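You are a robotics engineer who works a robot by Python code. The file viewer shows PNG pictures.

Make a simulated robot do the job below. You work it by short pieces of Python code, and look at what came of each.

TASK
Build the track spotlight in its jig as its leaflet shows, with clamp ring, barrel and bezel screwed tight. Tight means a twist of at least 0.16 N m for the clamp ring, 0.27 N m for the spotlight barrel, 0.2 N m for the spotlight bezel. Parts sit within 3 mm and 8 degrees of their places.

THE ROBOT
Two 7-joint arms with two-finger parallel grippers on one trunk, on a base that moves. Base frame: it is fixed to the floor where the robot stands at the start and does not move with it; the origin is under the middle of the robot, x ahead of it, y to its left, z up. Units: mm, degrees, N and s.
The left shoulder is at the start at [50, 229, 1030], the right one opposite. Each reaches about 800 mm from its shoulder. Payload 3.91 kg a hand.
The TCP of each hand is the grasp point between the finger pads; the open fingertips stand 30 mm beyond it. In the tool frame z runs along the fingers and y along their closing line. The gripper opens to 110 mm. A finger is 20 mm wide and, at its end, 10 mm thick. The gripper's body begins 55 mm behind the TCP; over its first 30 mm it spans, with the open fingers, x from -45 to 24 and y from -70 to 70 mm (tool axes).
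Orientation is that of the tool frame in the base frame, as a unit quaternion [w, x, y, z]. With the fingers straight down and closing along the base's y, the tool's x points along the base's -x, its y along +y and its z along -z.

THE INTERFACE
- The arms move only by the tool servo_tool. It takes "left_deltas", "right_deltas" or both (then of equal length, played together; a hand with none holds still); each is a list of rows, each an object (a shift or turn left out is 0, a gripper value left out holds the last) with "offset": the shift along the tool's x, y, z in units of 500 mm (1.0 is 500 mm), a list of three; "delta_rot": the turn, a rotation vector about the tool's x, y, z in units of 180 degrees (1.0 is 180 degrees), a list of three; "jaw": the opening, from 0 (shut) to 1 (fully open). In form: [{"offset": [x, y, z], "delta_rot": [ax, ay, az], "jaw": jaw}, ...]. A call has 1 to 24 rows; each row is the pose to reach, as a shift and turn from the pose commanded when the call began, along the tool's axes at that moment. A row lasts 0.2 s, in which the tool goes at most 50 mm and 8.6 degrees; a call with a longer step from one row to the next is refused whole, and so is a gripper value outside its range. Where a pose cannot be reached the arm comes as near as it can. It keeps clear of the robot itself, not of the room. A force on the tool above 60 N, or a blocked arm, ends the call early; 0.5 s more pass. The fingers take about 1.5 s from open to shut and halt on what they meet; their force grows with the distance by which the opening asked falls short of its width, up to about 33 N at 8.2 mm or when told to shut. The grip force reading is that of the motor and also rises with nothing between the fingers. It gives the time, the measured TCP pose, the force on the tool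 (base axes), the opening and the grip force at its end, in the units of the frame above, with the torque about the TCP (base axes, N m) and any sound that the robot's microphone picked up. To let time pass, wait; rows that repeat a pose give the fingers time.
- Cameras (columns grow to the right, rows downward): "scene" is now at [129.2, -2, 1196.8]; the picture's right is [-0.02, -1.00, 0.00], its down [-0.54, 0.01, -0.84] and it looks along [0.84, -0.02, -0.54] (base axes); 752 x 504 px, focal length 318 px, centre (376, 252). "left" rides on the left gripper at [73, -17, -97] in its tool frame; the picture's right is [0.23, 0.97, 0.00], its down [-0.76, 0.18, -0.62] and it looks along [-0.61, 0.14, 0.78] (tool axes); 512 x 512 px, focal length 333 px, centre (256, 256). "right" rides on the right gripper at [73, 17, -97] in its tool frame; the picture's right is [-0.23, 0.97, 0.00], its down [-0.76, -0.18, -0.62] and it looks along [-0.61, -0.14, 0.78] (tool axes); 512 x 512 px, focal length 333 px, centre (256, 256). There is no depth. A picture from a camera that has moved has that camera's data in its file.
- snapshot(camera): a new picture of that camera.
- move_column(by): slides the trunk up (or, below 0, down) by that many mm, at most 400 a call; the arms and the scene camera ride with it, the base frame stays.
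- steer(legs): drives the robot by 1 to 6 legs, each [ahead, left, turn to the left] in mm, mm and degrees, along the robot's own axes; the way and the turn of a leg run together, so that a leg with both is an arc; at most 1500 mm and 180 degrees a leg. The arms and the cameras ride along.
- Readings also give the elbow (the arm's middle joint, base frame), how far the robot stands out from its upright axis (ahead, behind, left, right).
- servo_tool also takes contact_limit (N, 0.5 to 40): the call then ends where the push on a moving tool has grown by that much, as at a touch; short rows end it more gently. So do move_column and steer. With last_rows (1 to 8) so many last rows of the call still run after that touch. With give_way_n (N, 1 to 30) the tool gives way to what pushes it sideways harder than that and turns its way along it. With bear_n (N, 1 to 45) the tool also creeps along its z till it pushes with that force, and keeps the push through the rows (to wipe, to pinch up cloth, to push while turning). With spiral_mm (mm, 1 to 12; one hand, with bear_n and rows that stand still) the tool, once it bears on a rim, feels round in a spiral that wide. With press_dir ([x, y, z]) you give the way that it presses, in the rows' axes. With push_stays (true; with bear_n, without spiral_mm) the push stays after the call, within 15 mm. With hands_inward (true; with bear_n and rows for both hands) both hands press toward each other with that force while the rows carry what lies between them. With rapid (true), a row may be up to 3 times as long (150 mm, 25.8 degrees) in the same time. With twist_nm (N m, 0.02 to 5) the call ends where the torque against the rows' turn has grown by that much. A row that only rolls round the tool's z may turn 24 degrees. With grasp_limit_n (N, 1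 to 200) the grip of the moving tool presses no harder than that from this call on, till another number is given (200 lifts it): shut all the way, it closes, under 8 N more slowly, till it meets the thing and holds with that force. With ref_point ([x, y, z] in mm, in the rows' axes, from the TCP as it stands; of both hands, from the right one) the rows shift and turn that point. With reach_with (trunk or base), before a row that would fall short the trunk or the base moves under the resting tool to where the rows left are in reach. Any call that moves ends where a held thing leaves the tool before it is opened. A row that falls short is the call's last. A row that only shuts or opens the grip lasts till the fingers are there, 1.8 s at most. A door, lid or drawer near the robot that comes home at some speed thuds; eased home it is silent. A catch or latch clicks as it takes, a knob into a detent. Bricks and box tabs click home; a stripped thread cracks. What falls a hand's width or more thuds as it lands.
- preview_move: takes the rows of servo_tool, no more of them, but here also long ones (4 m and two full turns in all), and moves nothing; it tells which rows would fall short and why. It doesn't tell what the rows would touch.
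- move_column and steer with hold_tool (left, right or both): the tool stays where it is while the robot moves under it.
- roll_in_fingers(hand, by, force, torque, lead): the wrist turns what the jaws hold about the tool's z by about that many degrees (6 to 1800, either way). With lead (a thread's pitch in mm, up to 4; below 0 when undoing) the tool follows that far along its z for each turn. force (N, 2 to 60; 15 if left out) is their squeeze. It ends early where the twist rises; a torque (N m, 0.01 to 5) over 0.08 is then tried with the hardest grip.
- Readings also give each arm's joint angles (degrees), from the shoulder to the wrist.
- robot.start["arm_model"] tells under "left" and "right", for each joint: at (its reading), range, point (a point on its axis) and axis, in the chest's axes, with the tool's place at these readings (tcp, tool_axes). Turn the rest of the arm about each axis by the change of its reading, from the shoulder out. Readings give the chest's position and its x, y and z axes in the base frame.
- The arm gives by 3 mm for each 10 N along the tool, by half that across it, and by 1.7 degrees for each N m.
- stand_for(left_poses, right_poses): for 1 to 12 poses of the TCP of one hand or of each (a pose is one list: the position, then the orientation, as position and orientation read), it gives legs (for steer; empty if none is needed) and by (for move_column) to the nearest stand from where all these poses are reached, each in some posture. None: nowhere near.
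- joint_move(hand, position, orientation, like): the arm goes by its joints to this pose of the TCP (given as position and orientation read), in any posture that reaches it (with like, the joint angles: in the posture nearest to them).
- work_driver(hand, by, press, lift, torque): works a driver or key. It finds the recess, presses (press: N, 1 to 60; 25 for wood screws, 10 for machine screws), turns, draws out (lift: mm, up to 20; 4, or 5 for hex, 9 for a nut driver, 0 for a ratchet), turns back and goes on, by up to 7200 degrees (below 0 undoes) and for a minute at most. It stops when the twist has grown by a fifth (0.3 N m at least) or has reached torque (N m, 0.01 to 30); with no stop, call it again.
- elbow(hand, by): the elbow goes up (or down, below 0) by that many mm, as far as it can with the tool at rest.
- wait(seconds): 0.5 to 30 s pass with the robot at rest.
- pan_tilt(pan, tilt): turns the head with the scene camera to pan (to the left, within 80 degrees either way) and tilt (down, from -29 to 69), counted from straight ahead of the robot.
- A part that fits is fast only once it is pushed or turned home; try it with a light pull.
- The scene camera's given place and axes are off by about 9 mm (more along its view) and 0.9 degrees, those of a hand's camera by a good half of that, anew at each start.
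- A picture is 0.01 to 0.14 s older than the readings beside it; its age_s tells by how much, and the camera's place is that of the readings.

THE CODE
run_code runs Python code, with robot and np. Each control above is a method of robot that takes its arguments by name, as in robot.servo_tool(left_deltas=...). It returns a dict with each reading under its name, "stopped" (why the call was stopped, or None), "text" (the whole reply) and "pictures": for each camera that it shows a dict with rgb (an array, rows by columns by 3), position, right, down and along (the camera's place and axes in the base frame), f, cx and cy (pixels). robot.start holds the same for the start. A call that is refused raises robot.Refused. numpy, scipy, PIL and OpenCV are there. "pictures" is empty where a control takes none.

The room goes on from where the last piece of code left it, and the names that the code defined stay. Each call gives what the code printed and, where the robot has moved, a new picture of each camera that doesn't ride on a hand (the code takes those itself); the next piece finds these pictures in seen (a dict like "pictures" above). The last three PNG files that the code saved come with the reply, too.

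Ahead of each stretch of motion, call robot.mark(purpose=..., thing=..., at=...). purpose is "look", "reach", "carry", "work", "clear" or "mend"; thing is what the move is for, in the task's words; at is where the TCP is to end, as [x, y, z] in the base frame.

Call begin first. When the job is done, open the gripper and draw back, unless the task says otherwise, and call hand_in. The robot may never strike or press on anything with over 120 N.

Request:
begin()

```text
The code runs in /workdir/runs/start0.
time_s: 0.0
left_position: [406.5, 95.9, 1126.4]
left_orientation: [0.001, -0.001, 1.0, 0.0]
left_ft_force: [-0.4, 0.6, 0.6]
left_wrist_torque: [0.02, 0.0, -0.04]
left_width: 110.0
left_gripper_force: 0.1
left_joint angles: [120.5, 24.9, -77.8, 85.4, -61.8, 115.2, -109.9]
left_elbow: [300.9, 342.6, 1179.2]
right_position: [414.7, -280.4, 1073.3]
right_orientation: [0.0, 0.001, 1.0, -0.001]
right_ft_force: [0.2, 0.2, 0.6]
right_wrist_torque: [0.02, -0.03, 0.01]
right_width: 110.2
right_gripper_force: 0.0
right_joint angles: [-20.9, 138.9, 36.4, 96.2, -44.9, 89.9, -148.9]
right_elbow: [150.5, -423.3, 1249.5]
trunk travel left (down, up): [-250.0, 253.0]
robot x, y, heading: [1.9, 0.2, 0.0]
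stands out: [462.0, 295.0, 409.0, 498.0]
chest position: [-0.6, -0.8, 1030.5]
chest axes: [[1.0, 0.0, 0.0], [0.0, 1.0, 0.0], [0.0, 0.0, 1.0]]
head pan, tilt: [-1.1, 32.7]
at 0 s; pictures: scene
```

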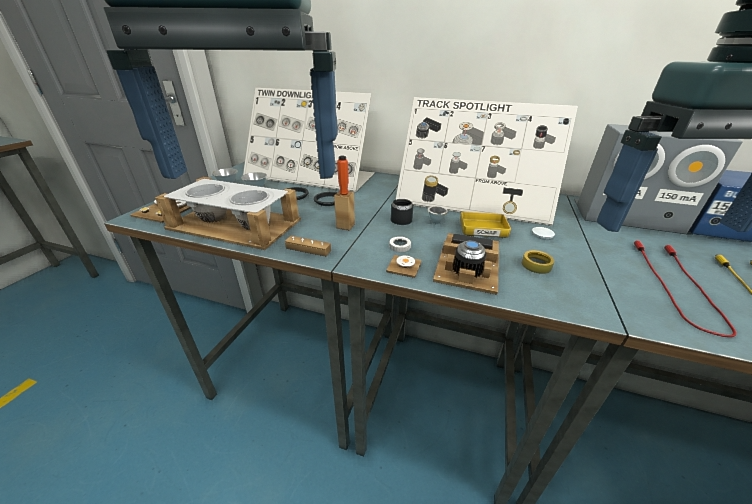

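```python
from PIL import Image
import json, os
print(os.getcwd())
st=robot.start
for k,v in st.items():
    if k not in('pictures','text'): print(k, v)
p=robot.snapshot(camera='scene')
print(p.keys())
pic=p['pictures']['scene']
print({k:v for k,v in pic.items() if k!='rgb'})
def crop(rgb,box,s,name):
    im=Image.fromarray(np.asarray(rgb).astype(np.uint8)).crop(box)
    im=im.resize((int(im.width*s),int(im.height*s)),Image.LANCZOS); im.save(name)
crop(pic['rgb'],(385,85,590,235),6,'a.png')
crop(pic['rgb'],(370,180,590,310),6,'b.png')
pr=robot.snapshot(camera='right')['pictures']['right']
Image.fromarray(pr['rgb']).save('c.png')
```

```text
/workdir/runs/start0
stopped None
time_s 0.0
left_position [406.5, 95.9, 1126.4]
left_orientation [0.001, -0.001, 1.0, 0.0]
left_ft_force [-0.4, 0.6, 0.6]
left_wrist_torque [0.02, 0.0, -0.04]
left_width 110.0
left_gripper_force 0.1
left_joint angles [120.5, 24.9, -77.8, 85.4, -61.8, 115.2, -109.9]
left_elbow [300.9, 342.6, 1179.2]
right_position [414.7, -280.4, 1073.3]
right_orientation [0.0, 0.001, 1.0, -0.001]
right_ft_force [0.2, 0.2, 0.6]
right_wrist_torque [0.02, -0.03, 0.01]
right_width 110.2
right_gripper_force 0.0
right_joint angles [-20.9, 138.9, 36.4, 96.2, -44.9, 89.9, -148.9]
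right_elbow [150.5, -423.3, 1249.5]
trunk travel left (down, up) [-250.0, 253.0]
robot x, y, heading [1.9, 0.2, 0.0]
stands out [462.0, 295.0, 409.0, 498.0]
chest position [-0.6, -0.8, 1030.5]
chest axes [[1.0, 0.0, 0.0], [0.0, 1.0, 0.0], [0.0, 0.0, 1.0]]
head pan, tilt [-1.1, 32.7]
arm_model {'left': {'at': [120.45, 24.88, -77.82, 85.4, -61.84, 115.16, -109.92], 'range': [[-66.0, 170.0], [-23.0, 147.0], [-147.0, 147.0], [2.0, 144.0], [-164.0, 164.0], [-115.0, 115.0], [-172.0, 172.0]], 'point': [[50.0, 164.6, 0.0], [50.0, 229.0, 0.0], [122.7, 268.1, 42.8], [297.4, 341.7, 150.3], [342.3, 269.9, 199.8], [405.5, 96.4, 286.6], [405.5, 96.4, 231.6]], 'axis': [[0.0, -1.0, 0.0], [-0.5068, 0.0, 0.8621], [-0.7821, -0.4206, -0.4598], [0.5719, -0.1913, -0.7977], [-0.3095, 0.8502, -0.4258], [0.9397, 0.3421, -0.0001], [-0.0002, 0.0007, 1.0]], 'slides': [False, False, False, False, False, False, False], 'tcp': [405.5, 96.3, 96.6], 'tool_axes': [[-1.0, -0.0014, -0.0002], [-0.0014, 1.0, -0.0007], [0.0002, -0.0007, -1.0]]}, 'right': {'at': [-20.93, 138.94, 36.38, 96.23, -44.87, 89.93, -148.92], 'range': [[-66.0, 170.0], [-23.0, 147.0], [-147.0, 147.0], [2.0, 144.0], [-164.0, 164.0], [-115.0, 115.0], [-172.0, 172.0]], 'point': [[50.0, -164.6, 0.0], [50.0, -229.0, 0.0], [75.0, -290.1, 65.5], [151.3, -423.7, 219.9], [240.8, -386.2, 234.0], [415.6, -281.0, 233.9], [415.6, -280.9, 178.9]], 'axis': [[0.0, -1.0, 0.0], [-0.934, 0.0, 0.3572], [0.2693, -0.6568, 0.7043], [-0.3652, 0.607, 0.7058], [0.8566, 0.5159, -0.0005], [-0.5159, 0.8566, 0.0004], [0.0004, 0.0007, -1.0]], 'slides': [False, False, False, False, False, False, False], 'tcp': [415.7, -280.8, 43.9], 'tool_axes': [[-1.0, 0.0003, -0.0004], [0.0003, 1.0, 0.0007], [0.0004, 0.0007, -1.0]]}}
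dict_keys(['stopped', 'text', 'taken', 'pictures'])
{'position': array([ 129.2,   -2. , 1196.8]), 'right': array([-0.0197, -0.9998,  0.    ]), 'down': array([-0.5406,  0.0107, -0.8412]), 'along': array([ 0.841 , -0.0166, -0.5407]), 'f': 318.5, 'cx': 376.0, 'cy': 252.0, 'age_s': 0.044}
at 0 s; pictures: a.png, b.png, c.png
```

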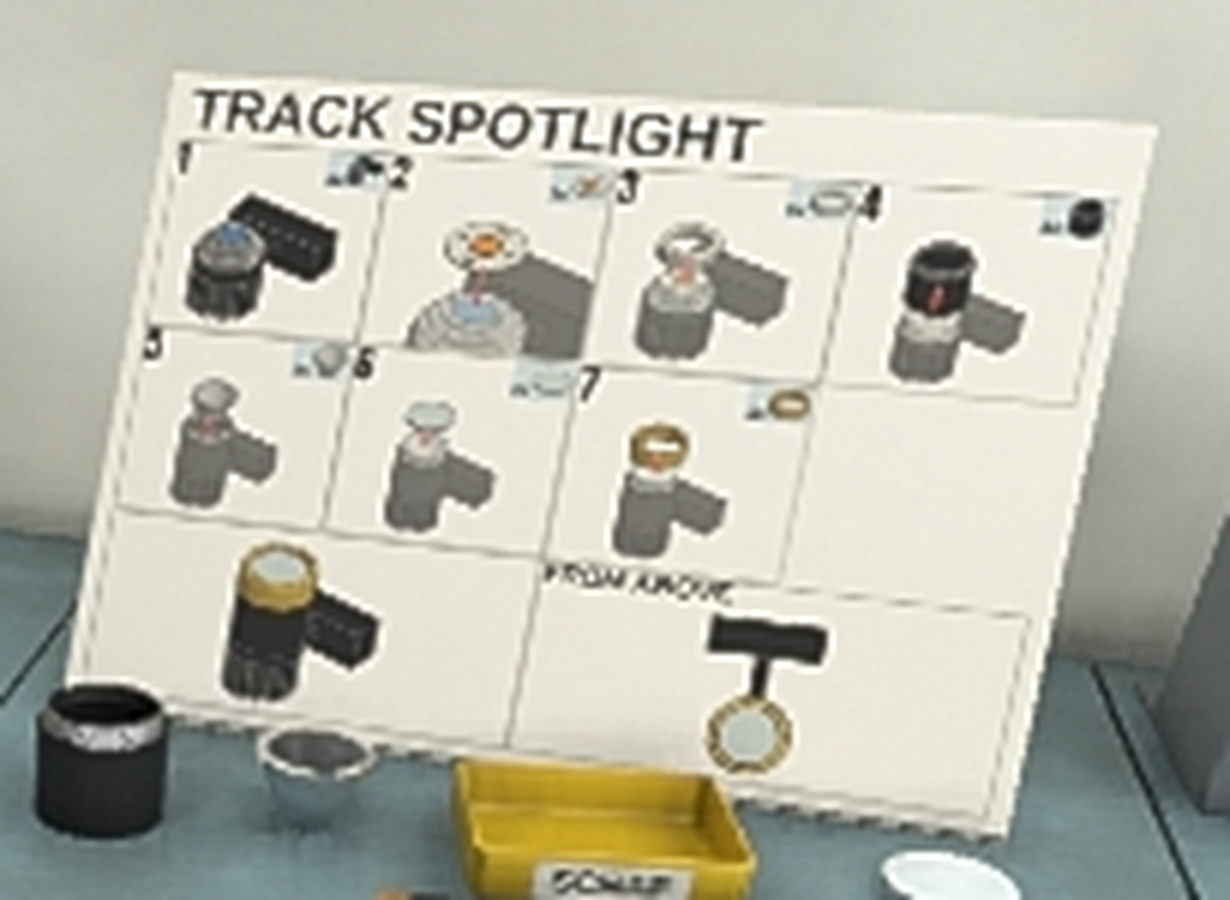

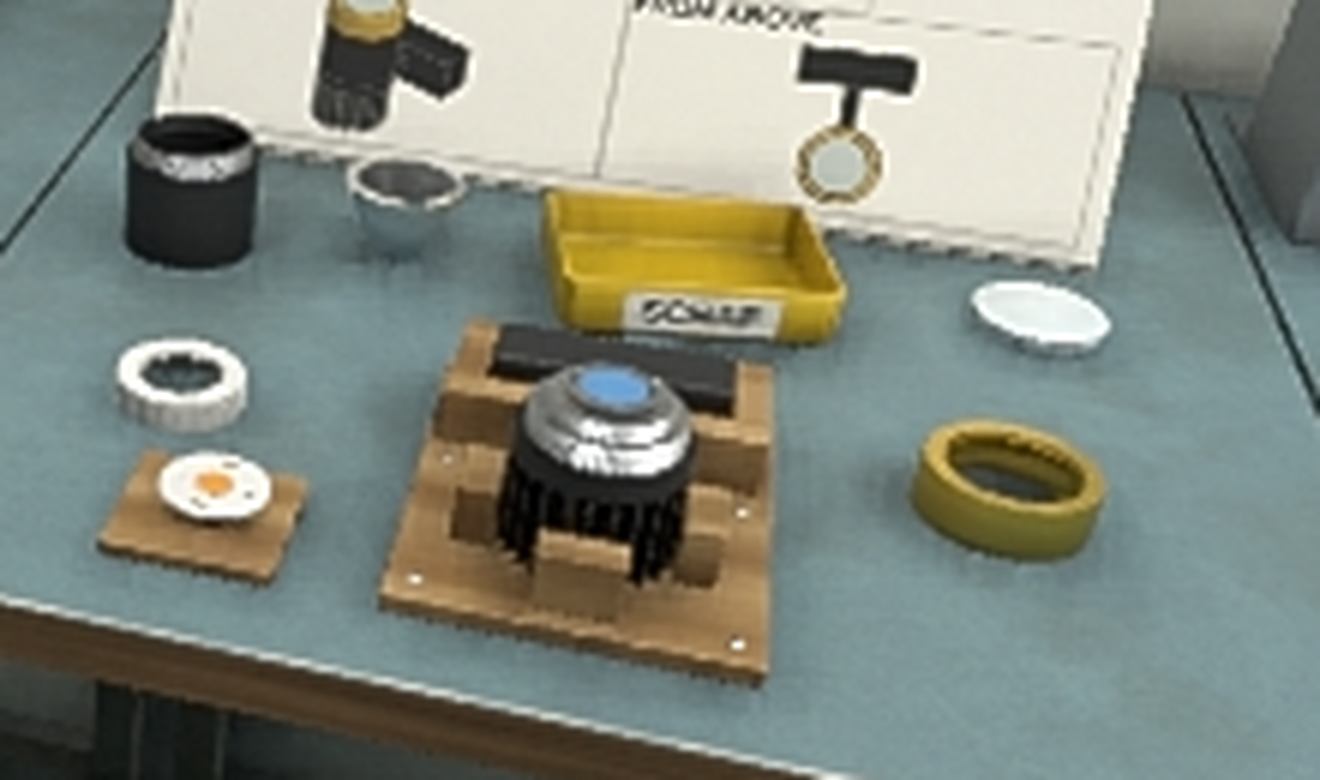

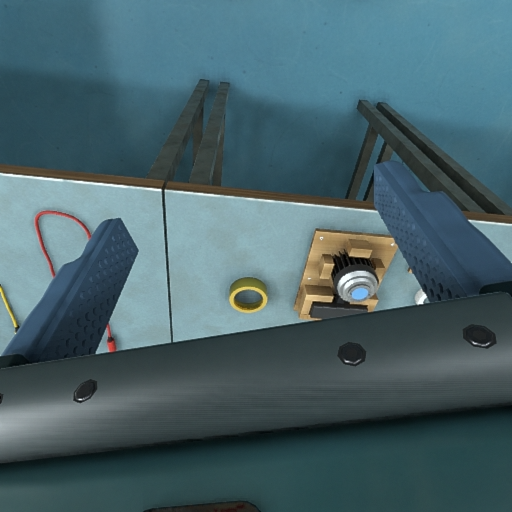

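```python
pl=robot.snapshot(camera='left')['pictures']['left']
Image.fromarray(pl['rgb']).resize((1024,1024),Image.LANCZOS).save('a.png')
crop(pr['rgb'],(215,205,445,345),6,'b.png')
for q in (pl,pr): print({k:v for k,v in q.items() if k!='rgb'})
ps0=pic; pr0=pr; pl0=pl
def ray(p,u,v):
    d=np.array(p['along'])+np.array(p['right'])*(u-p['cx'])/p['f']+np.array(p['down'])*(v-p['cy'])/p['f']
    return np.array(p['position'],float),d/np.linalg.norm(d)
def tri(*obs):
    A=np.zeros((3,3));b=np.zeros(3);R=[]
    for p,u,v in obs:
        o,d=ray(p,u,v);M=np.eye(3)-np.outer(d,d);A+=M;b+=M@o;R.append((o,M))
    x=np.linalg.solve(A,b)
    return x,[round(float(np.linalg.norm(M@(x-o))),2) for o,M in R]
def onz(p,u,v,z):
    o,d=ray(p,u,v);return o+d*(z-o[2])/d[2]
def proj(p,X):
    X=np.asarray(X,float)-np.array(p['position'])
    z=X@np.array(p['along'])
    return np.stack([p['cx']+p['f']*(X@np.array(p['right']))/z,p['cy']+p['f']*(X@np.array(p['down']))/z],-1)
print('blue',tri((ps0,370+613/6,180+385/6),(pr0,359.5,294)))
print('bezel',tri((ps0,370+1012/6,180+465/6),(pr0,248.5,297)))
print('jig FR',tri((ps0,370+765/6,180+672/6),(pr0,316,230)))
```

```text
{'position': array([ 332. ,   79.1, 1223.4]), 'right': array([-2.278e-01,  9.737e-01, -4.000e-04]), 'down': array([0.7622, 0.1786, 0.6222]), 'along': array([ 0.6059,  0.1414, -0.7828]), 'f': 332.8, 'cx': 256.0, 'cy': 256.0, 'age_s': 0.034}
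{'position': array([ 342.6, -263.4, 1173.2]), 'right': array([0.2283, 0.9736, 0.0013]), 'down': array([ 0.7611, -0.1793,  0.6233]), 'along': array([ 0.6071, -0.1414, -0.782 ]), 'f': 332.8, 'cx': 256.0, 'cy': 256.0, 'age_s': 0.027}
blue (array([ 669.14999928, -203.76812351,  867.72351543]), [1.78, 1.78])
bezel (array([ 684.40991457, -356.03683111,  823.8923748 ]), [2.28, 2.28])
jig FR (array([ 602.01683763, -243.80637866,  801.73897077]), [3.7, 3.7])
at 0 s; pictures: a.png, b.png
```

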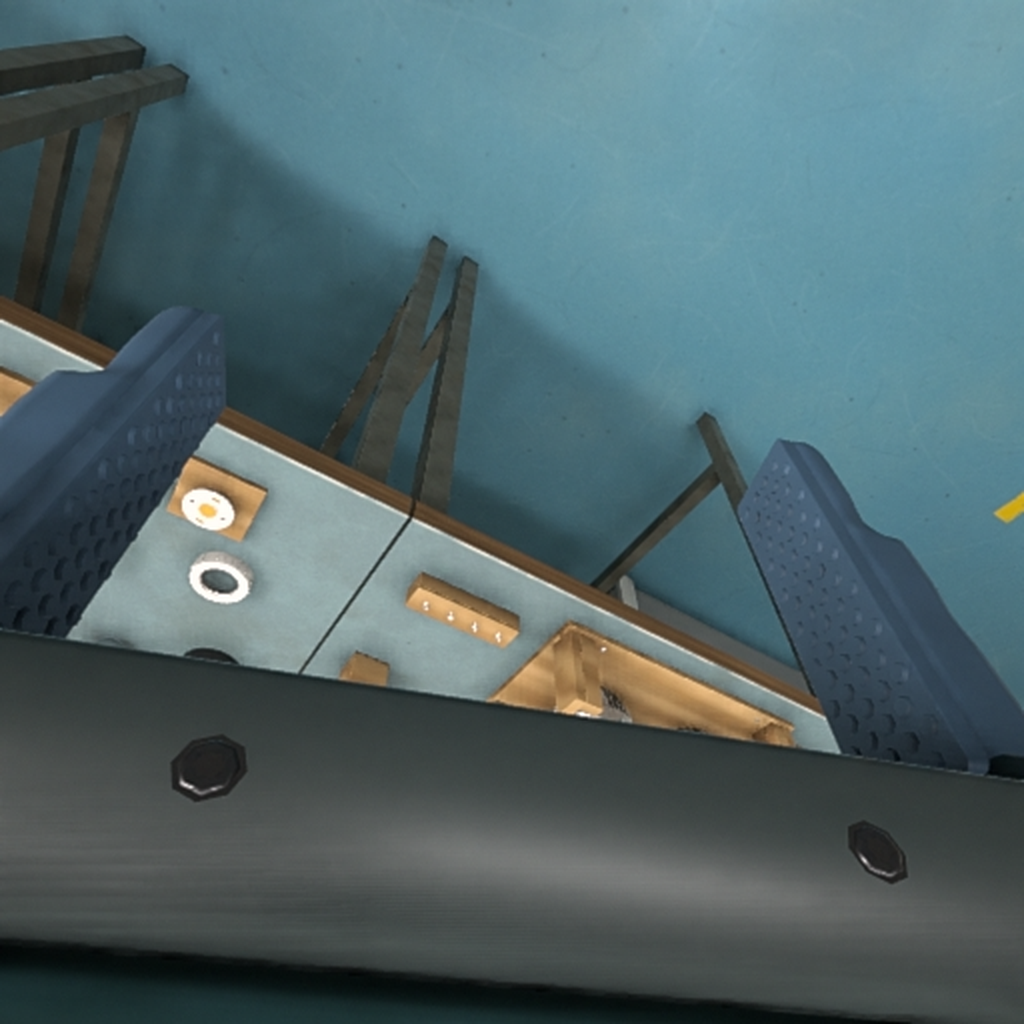

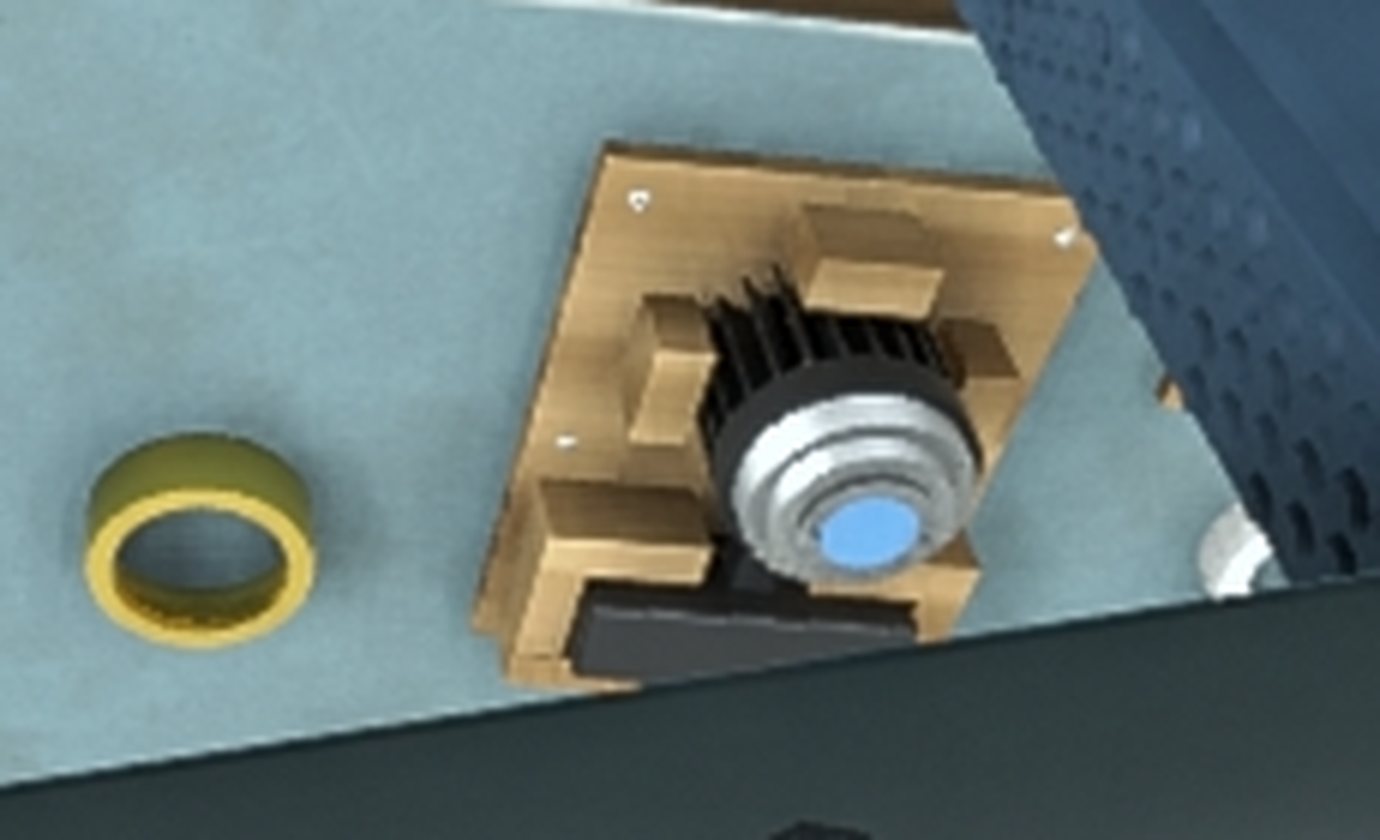

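```python
np.set_printoptions(precision=1,suppress=True)
S=lambda u,v:(ps0,370+u/6,180+v/6)
print('led',tri(S(213,484),(pl0,208/2,510/2)))
print('ring',tri(S(182,370),(pl0,220/2,581/2)))
print('edge seam',tri((ps0,333,273),(pl0,412/2,514/2)))
print('edge seam2',tri((ps0,627.5,335),(pr0,164,189)))
for n,(u,v) in dict(barrel=(189,250),refl=(402,250),lens=(1040,330),bezel=(1003,520),ring=(182,395),scrapL=(570,330),scrapR=(835,342),leafL=(160,130),leafR=(1095,268),jigFL=(380,605),jigFR=(765,685)).items():
    print(n,onz(*S(u,v),797))
for u,v in [(107,222),(333,273),(627.5,335),(752,358)]: print(onz(ps0,u,v,797))
```

```text
led (array([709.4, -80.9, 802.4]), [3.03, 3.03])
ring (array([790.6, -75.6, 802.1]), [2.1, 2.1])
edge seam (array([694.3,  78.9, 781.2]), [2.53, 2.53])
edge seam2 (array([ 499.2, -424.1,  793.9]), [7.87, 7.87])
barrel [902.5 -86.8 797. ]
refl [ 900.6 -183.5  797. ]
lens [ 822.3 -439.4  797. ]
bezel [ 685.4 -362.2  797. ]
ring [777.2 -73.  797. ]
scrapL [ 826.2 -241.1  797. ]
scrapR [ 814.  -349.2  797. ]
leafL [1036.3  -83.5  797. ]
leafR [ 877.1 -489.7  797. ]
jigFL [ 640.3 -128.8  797. ]
jigFR [ 596.3 -245.2  797. ]
[916.3 714.3 797. ]
[671.1  77.9 797. ]
[ 489.4 -424.6  797. ]
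[ 439.9 -583.4  797. ]
at 0 s; pictures: none, as the robot has not moved
```

```python
robot.mark(purpose='look',thing='track spotlight jig and bench',at=[406.5,95.9,1126.4])
r=robot.pan_tilt(pan=0,tilt=47)
print(r['text'])
```

```text
time_s: 1.2
left_position: [406.5, 95.9, 1126.4]
left_orientation: [0.001, -0.001, 1.0, 0.0]
left_ft_force: [-0.2, 0.6, 0.4]
left_wrist_torque: [-0.01, -0.02, 0.02]
left_width: 110.0
left_gripper_force: 0.1
left_joint angles: [120.4, 24.9, -77.8, 85.4, -61.8, 115.2, -109.9]
left_elbow: [300.9, 342.6, 1179.2]
right_position: [414.7, -280.4, 1073.3]
right_orientation: [0.0, 0.001, 1.0, -0.001]
right_ft_force: [-0.3, -1.2, -0.3]
right_wrist_torque: [0.03, -0.02, 0.01]
right_width: 110.2
right_gripper_force: 0.1
right_joint angles: [-20.9, 138.9, 36.4, 96.2, -44.9, 89.9, -148.9]
right_elbow: [150.5, -423.3, 1249.5]
trunk travel left (down, up): [-250.0, 253.0]
robot x, y, heading: [1.9, 0.2, 0.0]
stands out: [462.0, 295.0, 409.0, 498.0]
chest position: [-0.6, -0.8, 1030.5]
chest axes: [[1.0, 0.0, 0.0], [0.0, 1.0, 0.0], [0.0, 0.0, 1.0]]
head pan, tilt: [0.1, 46.9]
at 1 s; pictures: scene
```

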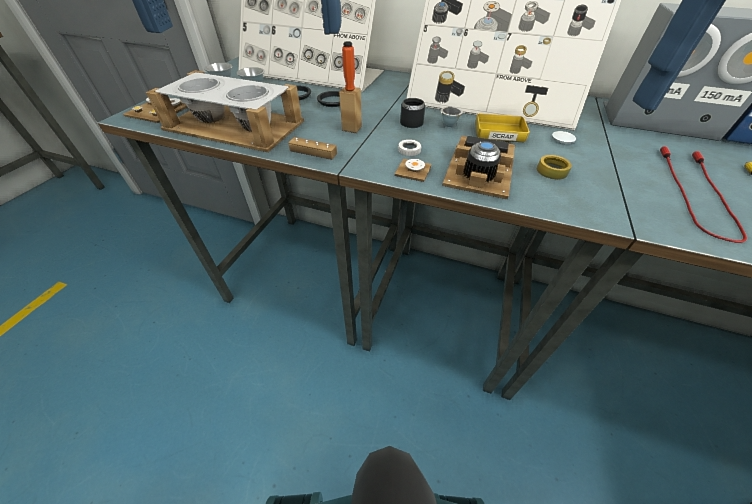

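```python
ps1=seen['scene']
print({k:v for k,v in ps1.items() if k!='rgb'})
for u,v in [(351,344),(367,349),(488,391),(508,398)]: print(onz(ps1,u,v,0))
for z in (0,200,400,600,800,1000): print(z,onz(ps1,390,447,z),onz(ps1,270,495,z),onz(ps1,482,497,z))
from scipy.spatial.transform import Rotation as Rot
def Rq(q): return Rot.from_quat([q[1],q[2],q[3],q[0]])
def qR(R):
    q=R.as_quat(); return [float(q[3]),float(q[0]),float(q[1]),float(q[2])]
R0=Rot.from_matrix(np.array([[-1,0,0],[0,1,0],[0,0,-1.]]))
def down(yaw): return Rot.from_euler('z',yaw,degrees=True)*R0
P=lambda p,yaw:list(map(float,p))+qR(down(yaw))
L=[P([709,-81,830],-20),P([790,-76,825],-20),P([915,-88,850],-20),P([915,-187,840],-20),P([669,-204,900],-20),P([669,-204,1020],-20)]
Rr=[P([835,-448,825],-20),P([690,-362,825],-20),P([669,-204,980],-20)]
print(robot.stand_for(left_poses=L,right_poses=Rr))
print(robot.stand_for(left_poses=L+Rr))
print(robot.stand_for(right_poses=L+Rr))
```

```text
{'position': array([ 117.8,    0.1, 1173.3]), 'right': array([ 0., -1.,  0.]), 'down': array([-0.7, -0. , -0.7]), 'along': array([ 0.7,  0. , -0.7]), 'f': 318.5, 'cx': 376.0, 'cy': 252.0, 'age_s': 0.017}
[715.1 100.2   0. ]
[694.   36.2   0. ]
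[ 534.2 -400.5    0. ]
[ 510.3 -465.4    0. ]
0 [359.1 -44.4   0. ] [235.6 312.3   0. ] [ 231.7 -310.7    0. ]
200 [318.  -36.9 200. ] [215.5 259.1 200. ] [ 212.3 -257.7  200. ]
400 [276.8 -29.3 400. ] [195.4 205.9 400. ] [ 192.9 -204.7  400. ]
600 [235.7 -21.7 600. ] [175.4 152.7 600. ] [ 173.5 -151.7  600. ]
800 [194.6 -14.1 800. ] [155.3  99.4 800. ] [154.  -98.8 800. ]
1000 [ 153.4   -6.5 1000. ] [ 135.2   46.2 1000. ] [ 134.6  -45.8 1000. ]
{'stopped': None, 'text': 'legs: [[375.0, -75.0, 0.0], [0.0, 0.0, -15.0]]\nby: 0.0', 'legs': [[375.0, -75.0, 0.0], [0.0, 0.0, -15.0]], 'by': 0.0, 'pictures': {}}
{'stopped': None, 'text': 'legs: [[225.0, -225.0, 0.0], [0.0, 0.0, -60.0]]\nby: 0.0', 'legs': [[225.0, -225.0, 0.0], [0.0, 0.0, -60.0]], 'by': 0.0, 'pictures': {}}
{'stopped': None, 'text': 'legs: [[375.0, 0.0, 0.0]]\nby: 0.0', 'legs': [[375.0, 0.0, 0.0]], 'by': 0.0, 'pictures': {}}
at 1 s; pictures: scene
```

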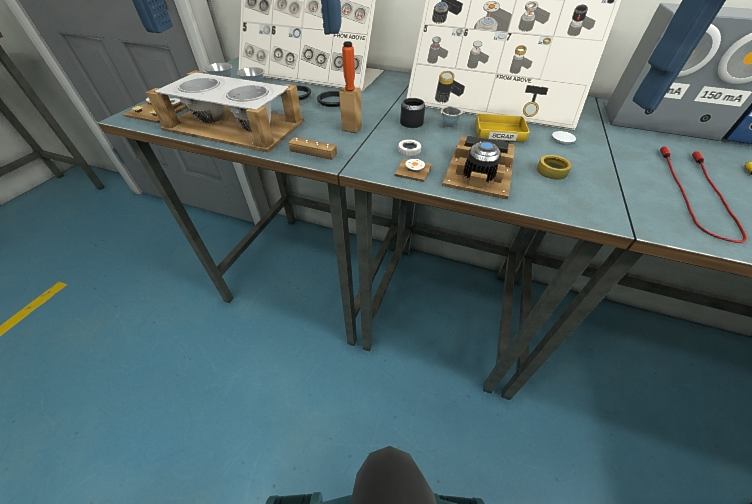

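```python
np.set_printoptions(precision=3,suppress=True)
robot.mark(purpose='reach',thing='LED board (stand at the bench)',at=[729,-124,1126])
r=robot.steer(legs=[[322,-20,-20]])
print(r['text'])
ps2=robot.snapshot(camera='scene')['pictures']['scene']
pl2=robot.snapshot(camera='left')['pictures']['left']
pr2=robot.snapshot(camera='right')['pictures']['right']
crop(ps2['rgb'],(230,0,530,200),5,'a.png')
Image.fromarray(pl2['rgb']).resize((1024,1024),Image.LANCZOS).save('b.png')
Image.fromarray(pr2['rgb']).resize((1024,1024),Image.LANCZOS).save('c.png')
```

```text
time_s: 3.6
left_position: [733.0, -123.1, 1126.9]
left_orientation: [0.0, 0.172, 0.985, 0.0]
left_ft_force: [-0.3, 0.1, 0.2]
left_wrist_torque: [0.01, 0.01, 0.01]
left_width: 110.0
left_gripper_force: 0.0
left_joint angles: [120.5, 24.9, -77.8, 85.4, -61.8, 115.2, -109.9]
left_elbow: [713.3, 144.2, 1182.7]
right_position: [614.0, -481.8, 1075.0]
right_orientation: [-0.001, 0.173, 0.985, 0.0]
right_ft_force: [-0.5, -0.4, 0.6]
right_wrist_torque: [0.02, 0.03, -0.01]
right_width: 110.2
right_gripper_force: 0.0
right_joint angles: [-20.9, 138.9, 36.4, 96.2, -44.9, 89.9, -148.9]
right_elbow: [317.0, -526.3, 1251.4]
trunk travel left (down, up): [-250.0, 253.0]
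robot x, y, heading: [319.7, -78.2, -19.8]
stands out: [463.0, 295.0, 409.0, 498.0]
chest position: [317.9, -76.3, 1030.5]
chest axes: [[0.9407, -0.3392, -0.0003], [0.3392, 0.9407, 0.0001], [0.0002, -0.0002, 1.0]]
head pan, tilt: [0.1, 46.9]
at 4 s; pictures: scene, a.png, b.png, c.png
```

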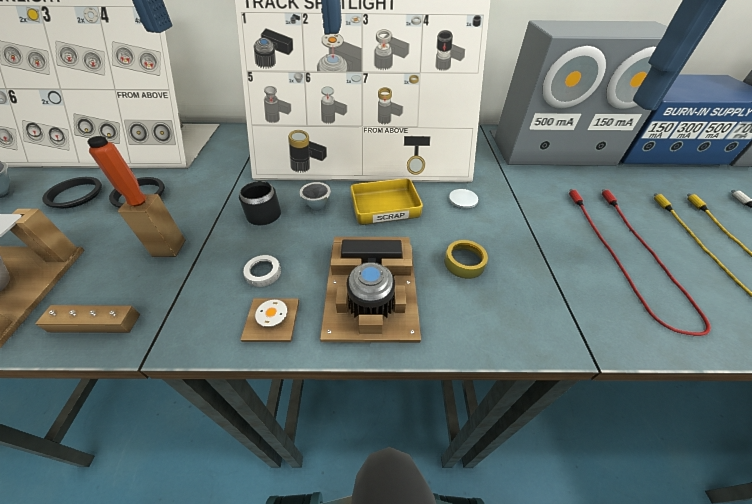

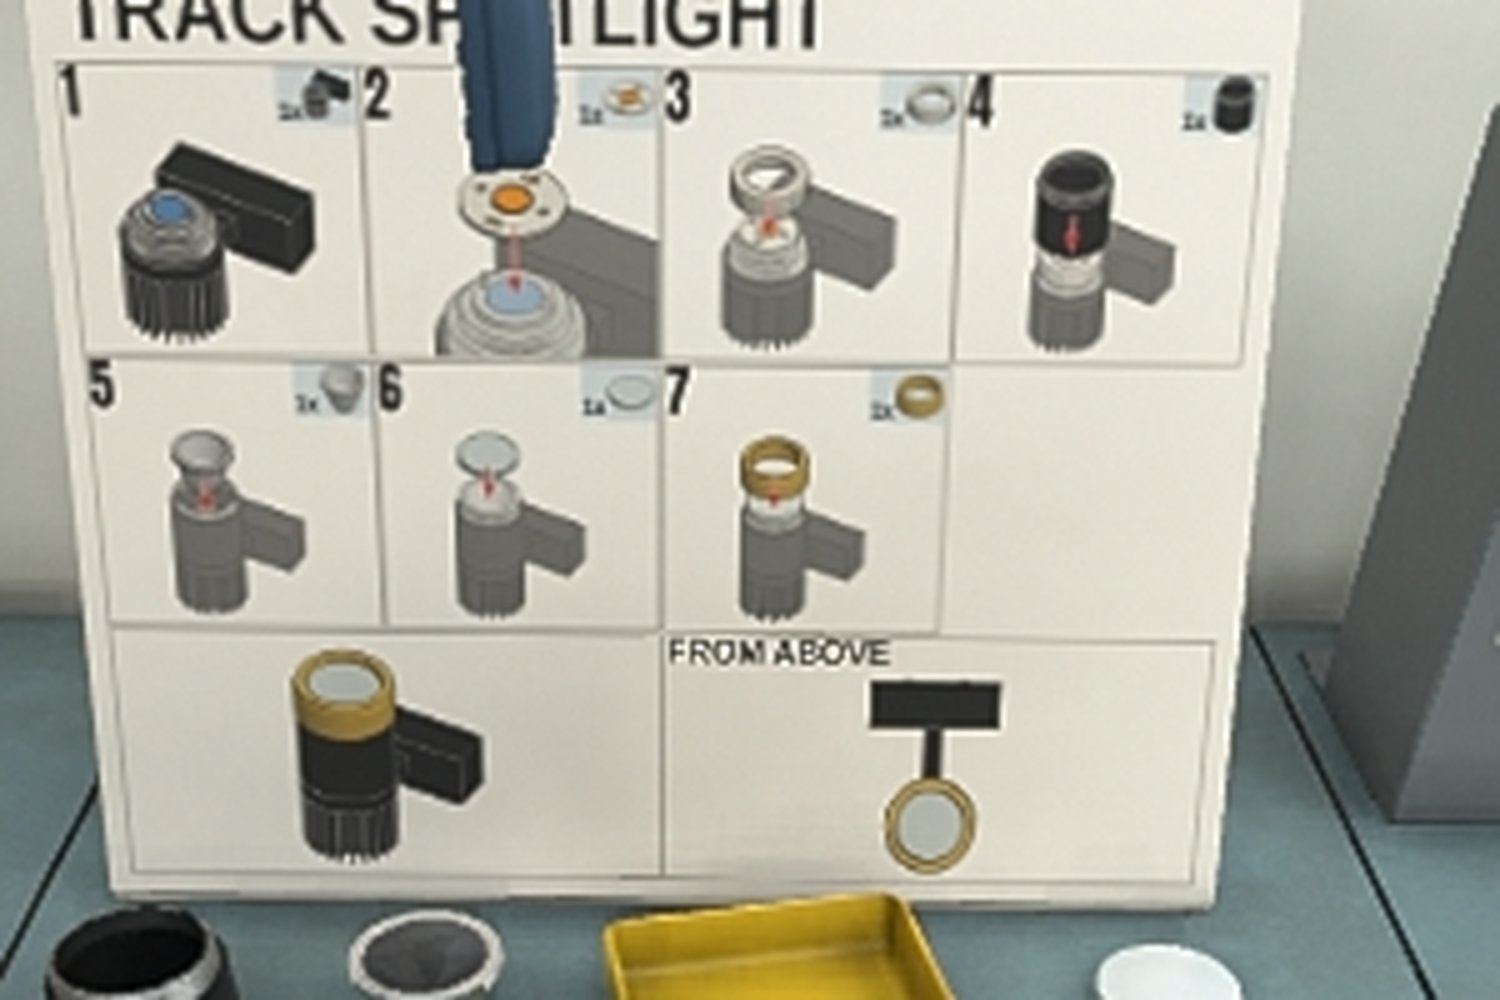

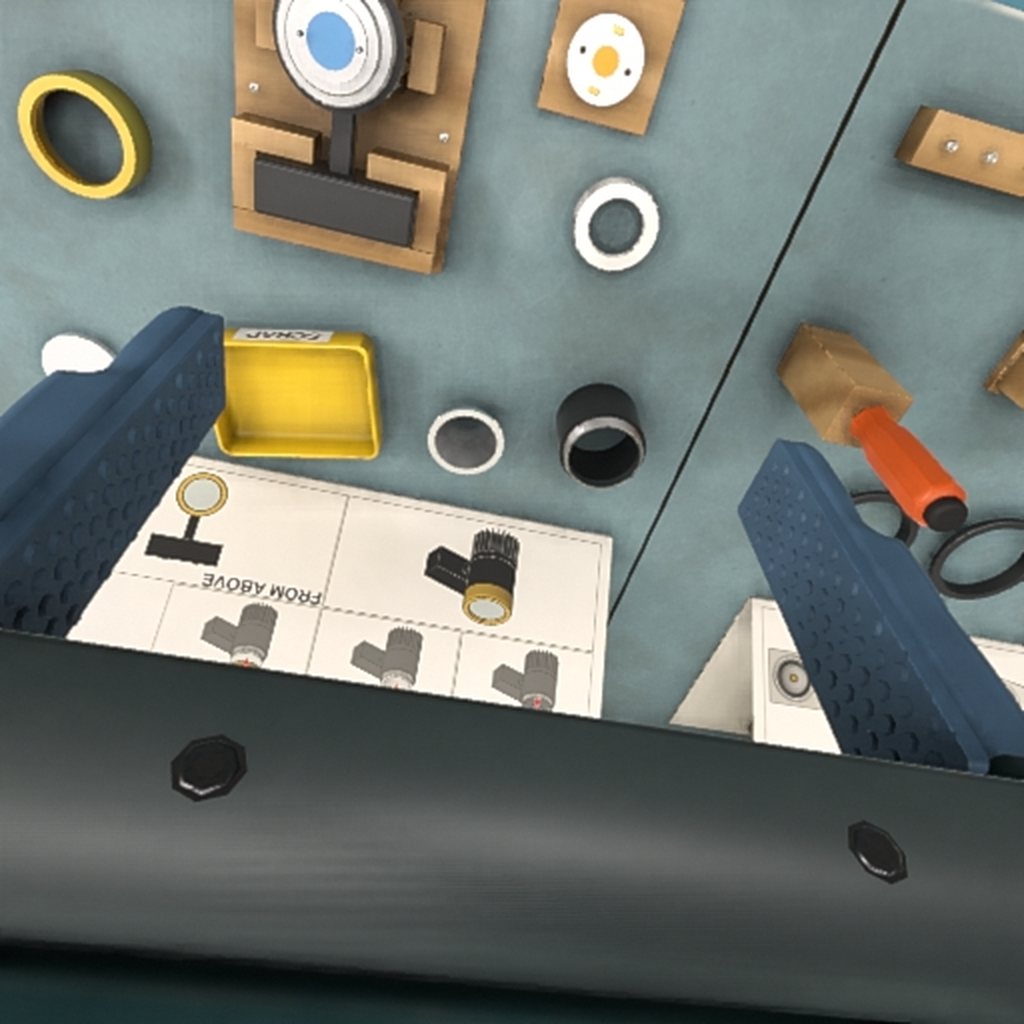

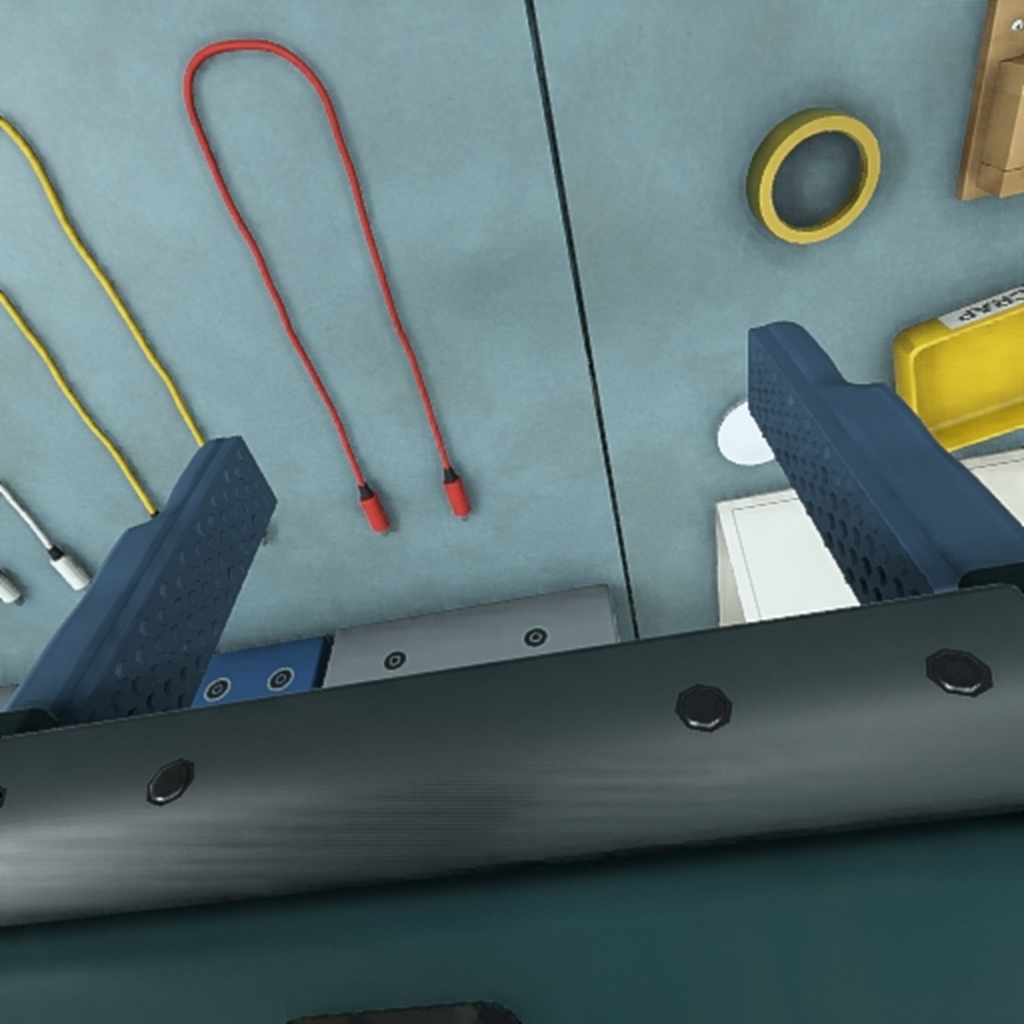

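```python
def snap(cam,n=4):
    ps=[robot.snapshot(camera=cam)['pictures'][cam] for i in range(n)]
    p=dict(ps[-1]); p['rgb']=np.mean([q['rgb'].astype(float) for q in ps],0).round().astype(np.uint8); return p
ps2=snap('scene'); pl2=snap('left'); pr2=snap('right')
crop(ps2['rgb'],(230,170,500,350),5,'a.png')
crop(pl2['rgb'],(120,0,350,145),6,'b.png')
crop(ps2['rgb'],(240,10,425,75),8,'c.png')
```

```text
at 4 s; pictures: a.png, b.png, c.png
```

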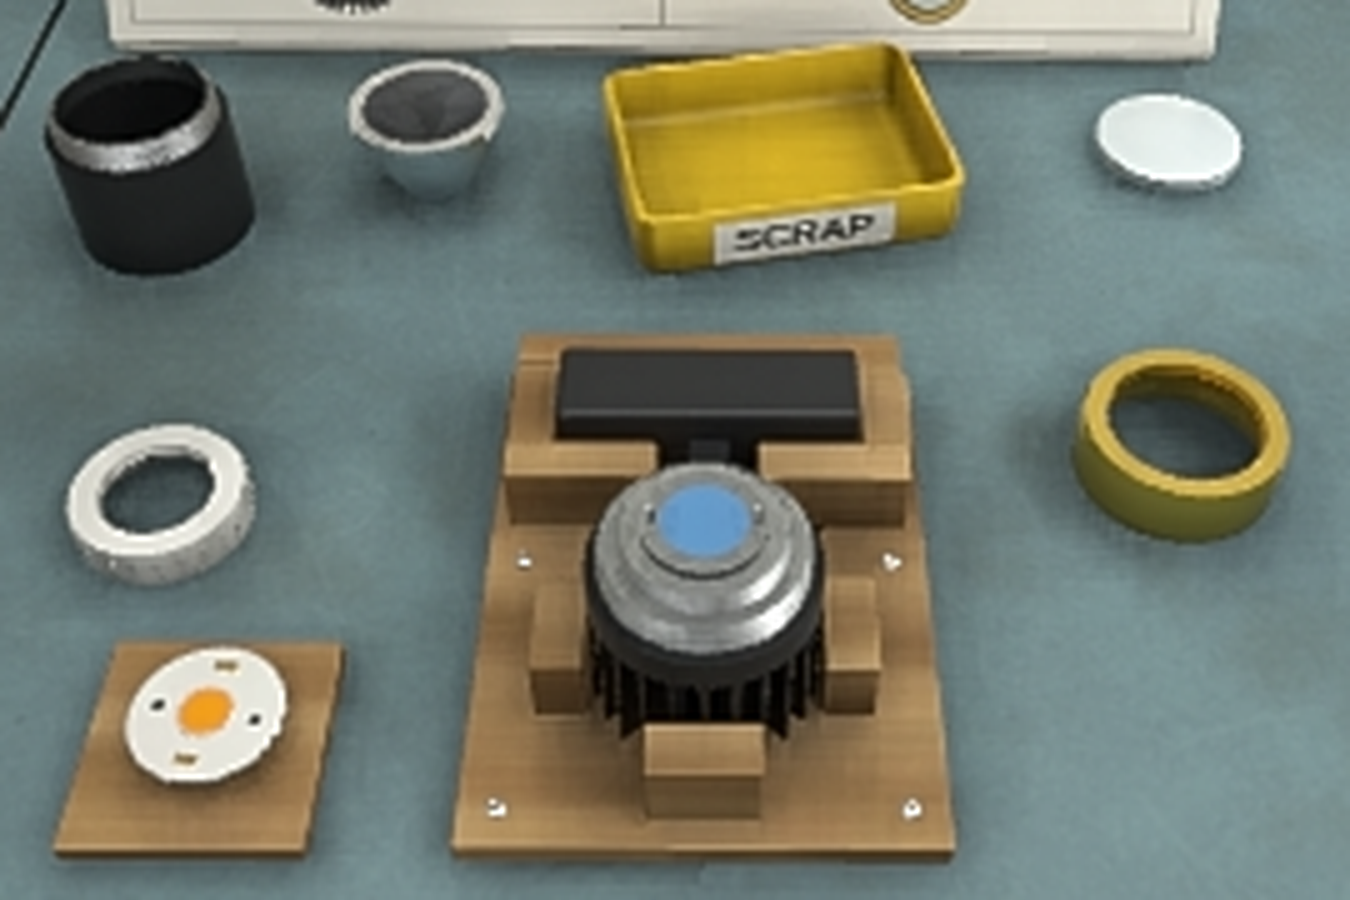

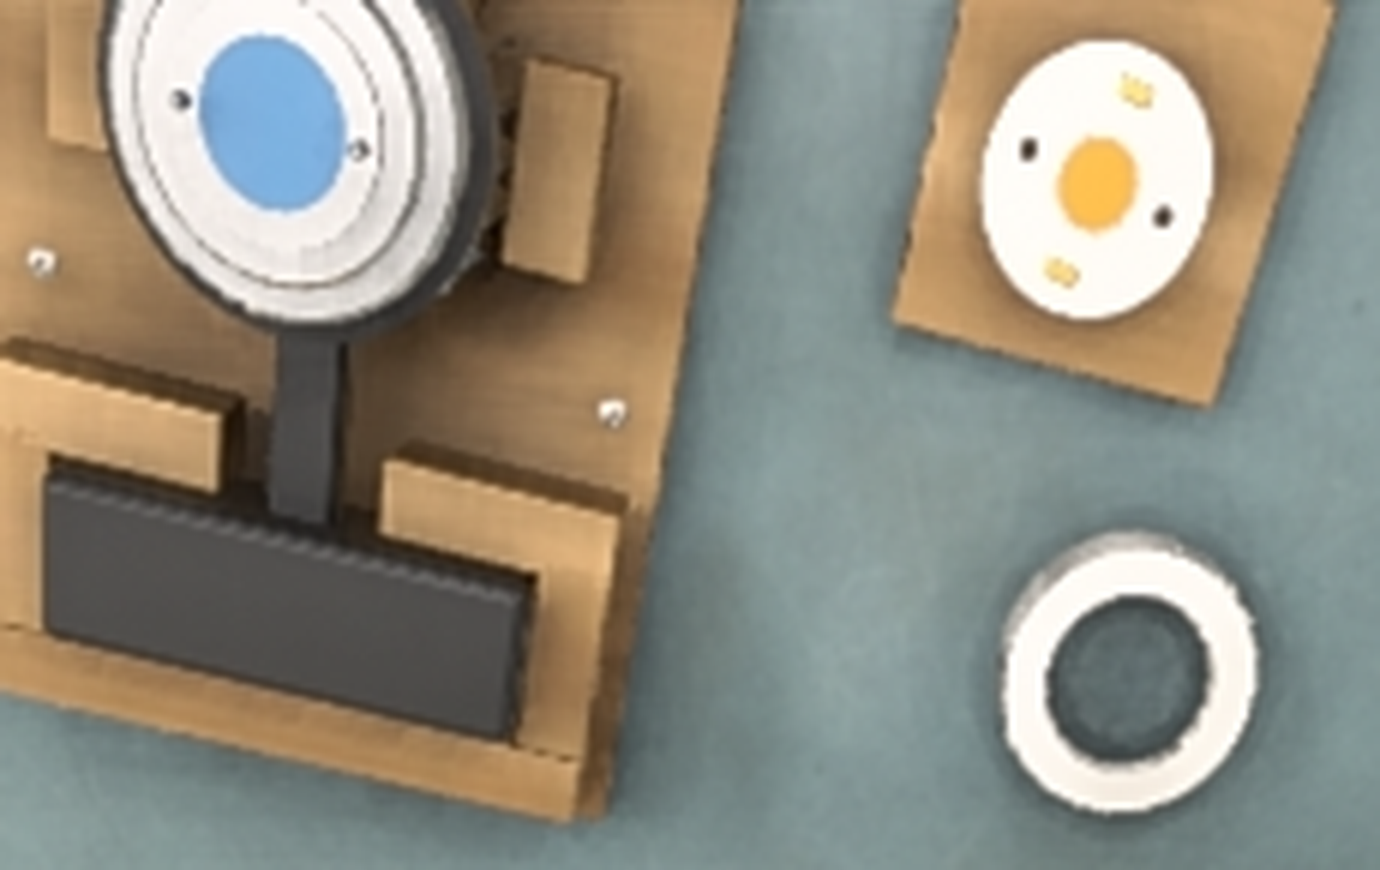

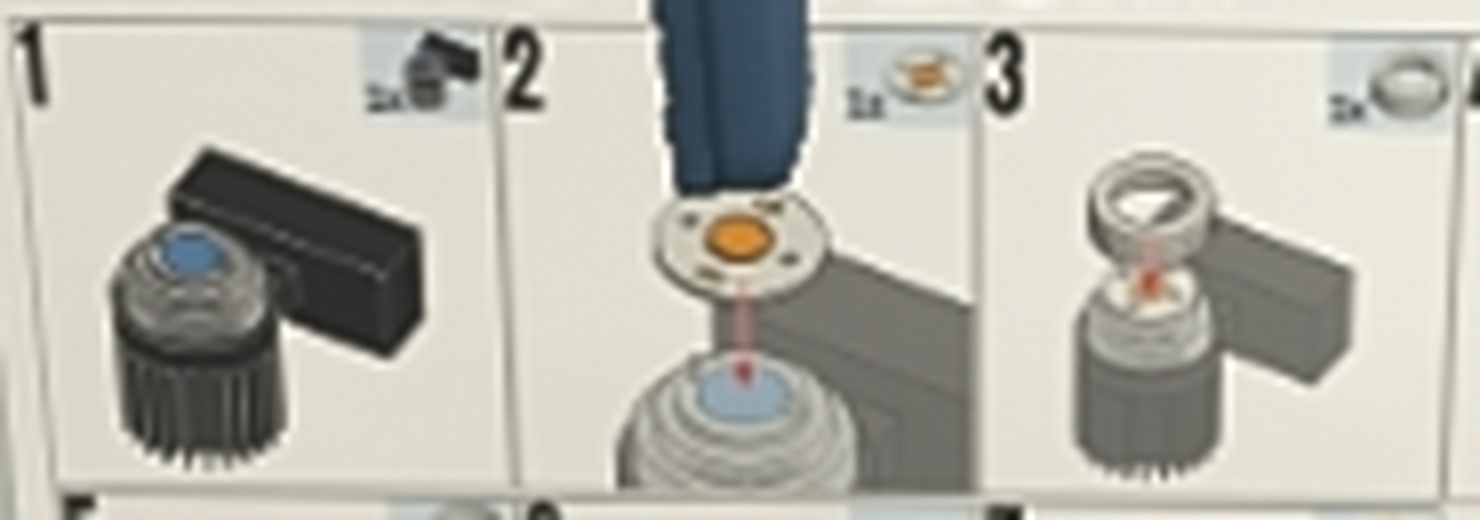

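```python
import cv2
from scipy.optimize import least_squares
from scipy import ndimage as ndi
from PIL import ImageDraw
HEAD=-19.8; ORG=np.array([319.7,-78.2,0]); RW=Rot.from_euler('z',HEAD,degrees=True)
def toW(p): return RW.inv().apply(np.asarray(p,float)-ORG)
def toB(p): return RW.apply(np.asarray(p,float))+ORG
PICS={}
def add(name,p,cam): p['cam']=cam; PICS[name]=p; return p
for n,p,c in [('s0',ps0,'scene'),('s1',ps1,'scene'),('s2',ps2,'scene'),('l0',pl0,'left'),('l2',pl2,'left'),('r0',pr0,'right'),('r2',pr2,'right')]: add(n,p,c)
def blob(p,u,v,rad,fn):
    im=p['rgb'].astype(float); 
    for it in range(2):
        u0,v0=int(round(u-0.5)),int(round(v-0.5))
        ys,xs=np.mgrid[max(v0-rad,0):v0+rad+1,max(u0-rad,0):u0+rad+1]
        s=fn(im[ys,xs]); lo=np.median(np.r_[s[0],s[-1],s[:,0],s[:,-1]]); hi=s.max()
        w=np.clip((s-lo)/(hi-lo+1e-9)-0.3,0,0.4)
        lab,nl=ndi.label(w>0); k=lab[np.unravel_index(np.argmax(s-0.5*np.hypot(xs-u0,ys-v0)),s.shape)]; w=w*(lab==k)
        u,v=(w*xs).sum()/w.sum()+0.5,(w*ys).sum()/w.sum()+0.5
    return float(u),float(v)
fblue=lambda a:a[...,2]-a[...,0]; forange=lambda a:a[...,0]-a[...,2]; fdark=lambda a:-a.mean(-1); fwhite=lambda a:a[...,2]
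def sheet(items,name,s=8,half=25):
    W=len(items); cols=min(W,4); rows=(W+cols-1)//cols
    out=Image.new('RGB',(cols*2*half*s,rows*2*half*s))
    for i,(p,u,v) in enumerate(items):
        u0,v0=int(u)-half,int(v)-half
        im=Image.fromarray(p['rgb']).crop((u0,v0,u0+2*half,v0+2*half)).resize((2*half*s,2*half*s),Image.BICUBIC)
        d=ImageDraw.Draw(im); x,y=(u-u0)*s,(v-v0)*s; d.line([x-5,y,x+5,y],fill='red'); d.line([x,y-5,x,y+5],fill='red'); d.text((2,2),f'{i} o=({u0},{v0})',fill='red')
        out.paste(im,((i%cols)*2*half*s,(i//cols)*2*half*s))
    out.save(name)
OBS=[]
def ob(n,f,u,v,rad=0,fn=None,sig=0.4):
    if fn is not None: u,v=blob(PICS[n],u,v,rad,fn)
    OBS.append((n,f,u,v,sig))
A=lambda u,v:(230+u/5,170+v/5); B=lambda u,v:(120+u/6,v/6); C=lambda u,v:(370+u/6,180+v/6); D=lambda u,v:(215+u/6,205+v/6)
ob('s2','blue',*A(705,520),13,fblue); ob('l2','blue',*B(272,122),19,fblue); ob('s0','blue',*C(613,385),9,fblue); ob('r0','blue',*D(868,533),12,fblue); ob('s1','blue',487,146,9,fblue)
ob('s2','led',*A(207,710),8,forange); ob('l2','led',*B(1098,185),11,forange); ob('s0','led',*C(213,484),5,forange); ob('l0','led',104,255,6,forange); ob('s1','led',414.5,164,5,forange)
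ob('s2','hL',*A(158,705),3,fdark); ob('s2','hR',*A(254,719),3,fdark); ob('l2','hL',*B(1163,216),4,fdark); ob('l2','hR',*B(1028,149),4,fdark)
for n,F,pts in [('s2',A,dict(jFL=(497,808),jFR=(911,809),jBL=(524,560),jBR=(891,562))),('l2',B,dict(jBL=(612,411),jBR=(41,261))),('s0',C,dict(jFL=(415,579),jFR=(738,644),jBL=(447,458),jBR=(742,512))),('r0',D,dict(jFR=(638,200),jBR=(567,441),jFL=(1065,237)))]:
    for f,uv in pts.items(): ob(n,f,*F(*uv),4 if n!='s0' else 3,fwhite,0.6)
sheet([(PICS[o[0]],o[2],o[3]) for o in OBS],'a.png',s=7,half=16)
for i,o in enumerate(OBS): print(i,o)
```

```text
0 ('s2', 'blue', 370.85556931577463, 274.2128057348353, 0.4)
1 ('l2', 'blue', 165.46490345726556, 20.51732195021659, 0.4)
2 ('s0', 'blue', 472.47358713295, 244.47511189808606, 0.4)
3 ('r0', 'blue', 359.8143048081315, 293.7857796067688, 0.4)
4 ('s1', 'blue', 486.94816336906433, 145.59549633521158, 0.4)
5 ('s2', 'led', 271.10830103053786, 312.24510730831133, 0.4)
6 ('l2', 'led', 302.95502594096655, 30.74572994190108, 0.4)
7 ('s0', 'led', 405.81199496274525, 260.54565012068167, 0.4)
8 ('l0', 'led', 103.83668678739141, 255.41079812206561, 0.4)
9 ('s1', 'led', 415.0502946555571, 163.83204633204653, 0.4)
10 ('s2', 'hL', 261.6840732583759, 311.05998609018013, 0.4)
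11 ('s2', 'hR', 280.99999999999994, 314.0, 0.4)
12 ('l2', 'hL', 313.7974954184497, 36.29657910812395, 0.4)
13 ('l2', 'hR', 291.478104037464, 24.905897987596923, 0.4)
14 ('s2', 'jFL', 329.7495427758588, 332.24862832757657, 0.6)
15 ('s2', 'jFR', 412.44976076555054, 331.91746411483194, 0.6)
16 ('s2', 'jBL', 335.0, 282.5, 0.6)
17 ('s2', 'jBR', 408.26687500000185, 282.47718749999774, 0.6)
18 ('l2', 'jBL', 221.9715615305057, 68.28924508789412, 0.6)
19 ('l2', 'jBR', 127.12260831317707, 43.11733010776428, 0.6)
20 ('s0', 'jFL', 439.0320197044369, 276.49999999999994, 0.6)
21 ('s0', 'jFR', 493.0, 287.5, 0.6)
22 ('s0', 'jBL', 444.7335329341221, 256.5, 0.6)
23 ('s0', 'jBR', 493.8833560709367, 265.49999999999994, 0.6)
24 ('r0', 'jFR', 321.4419087136918, 238.2181615065407, 0.6)
25 ('r0', 'jBR', 309.43152064450885, 278.5852635112414, 0.6)
26 ('r0', 'jFL', 392.5726167626293, 244.51279590531038, 0.6)
at 4 s; pictures: a.png
```

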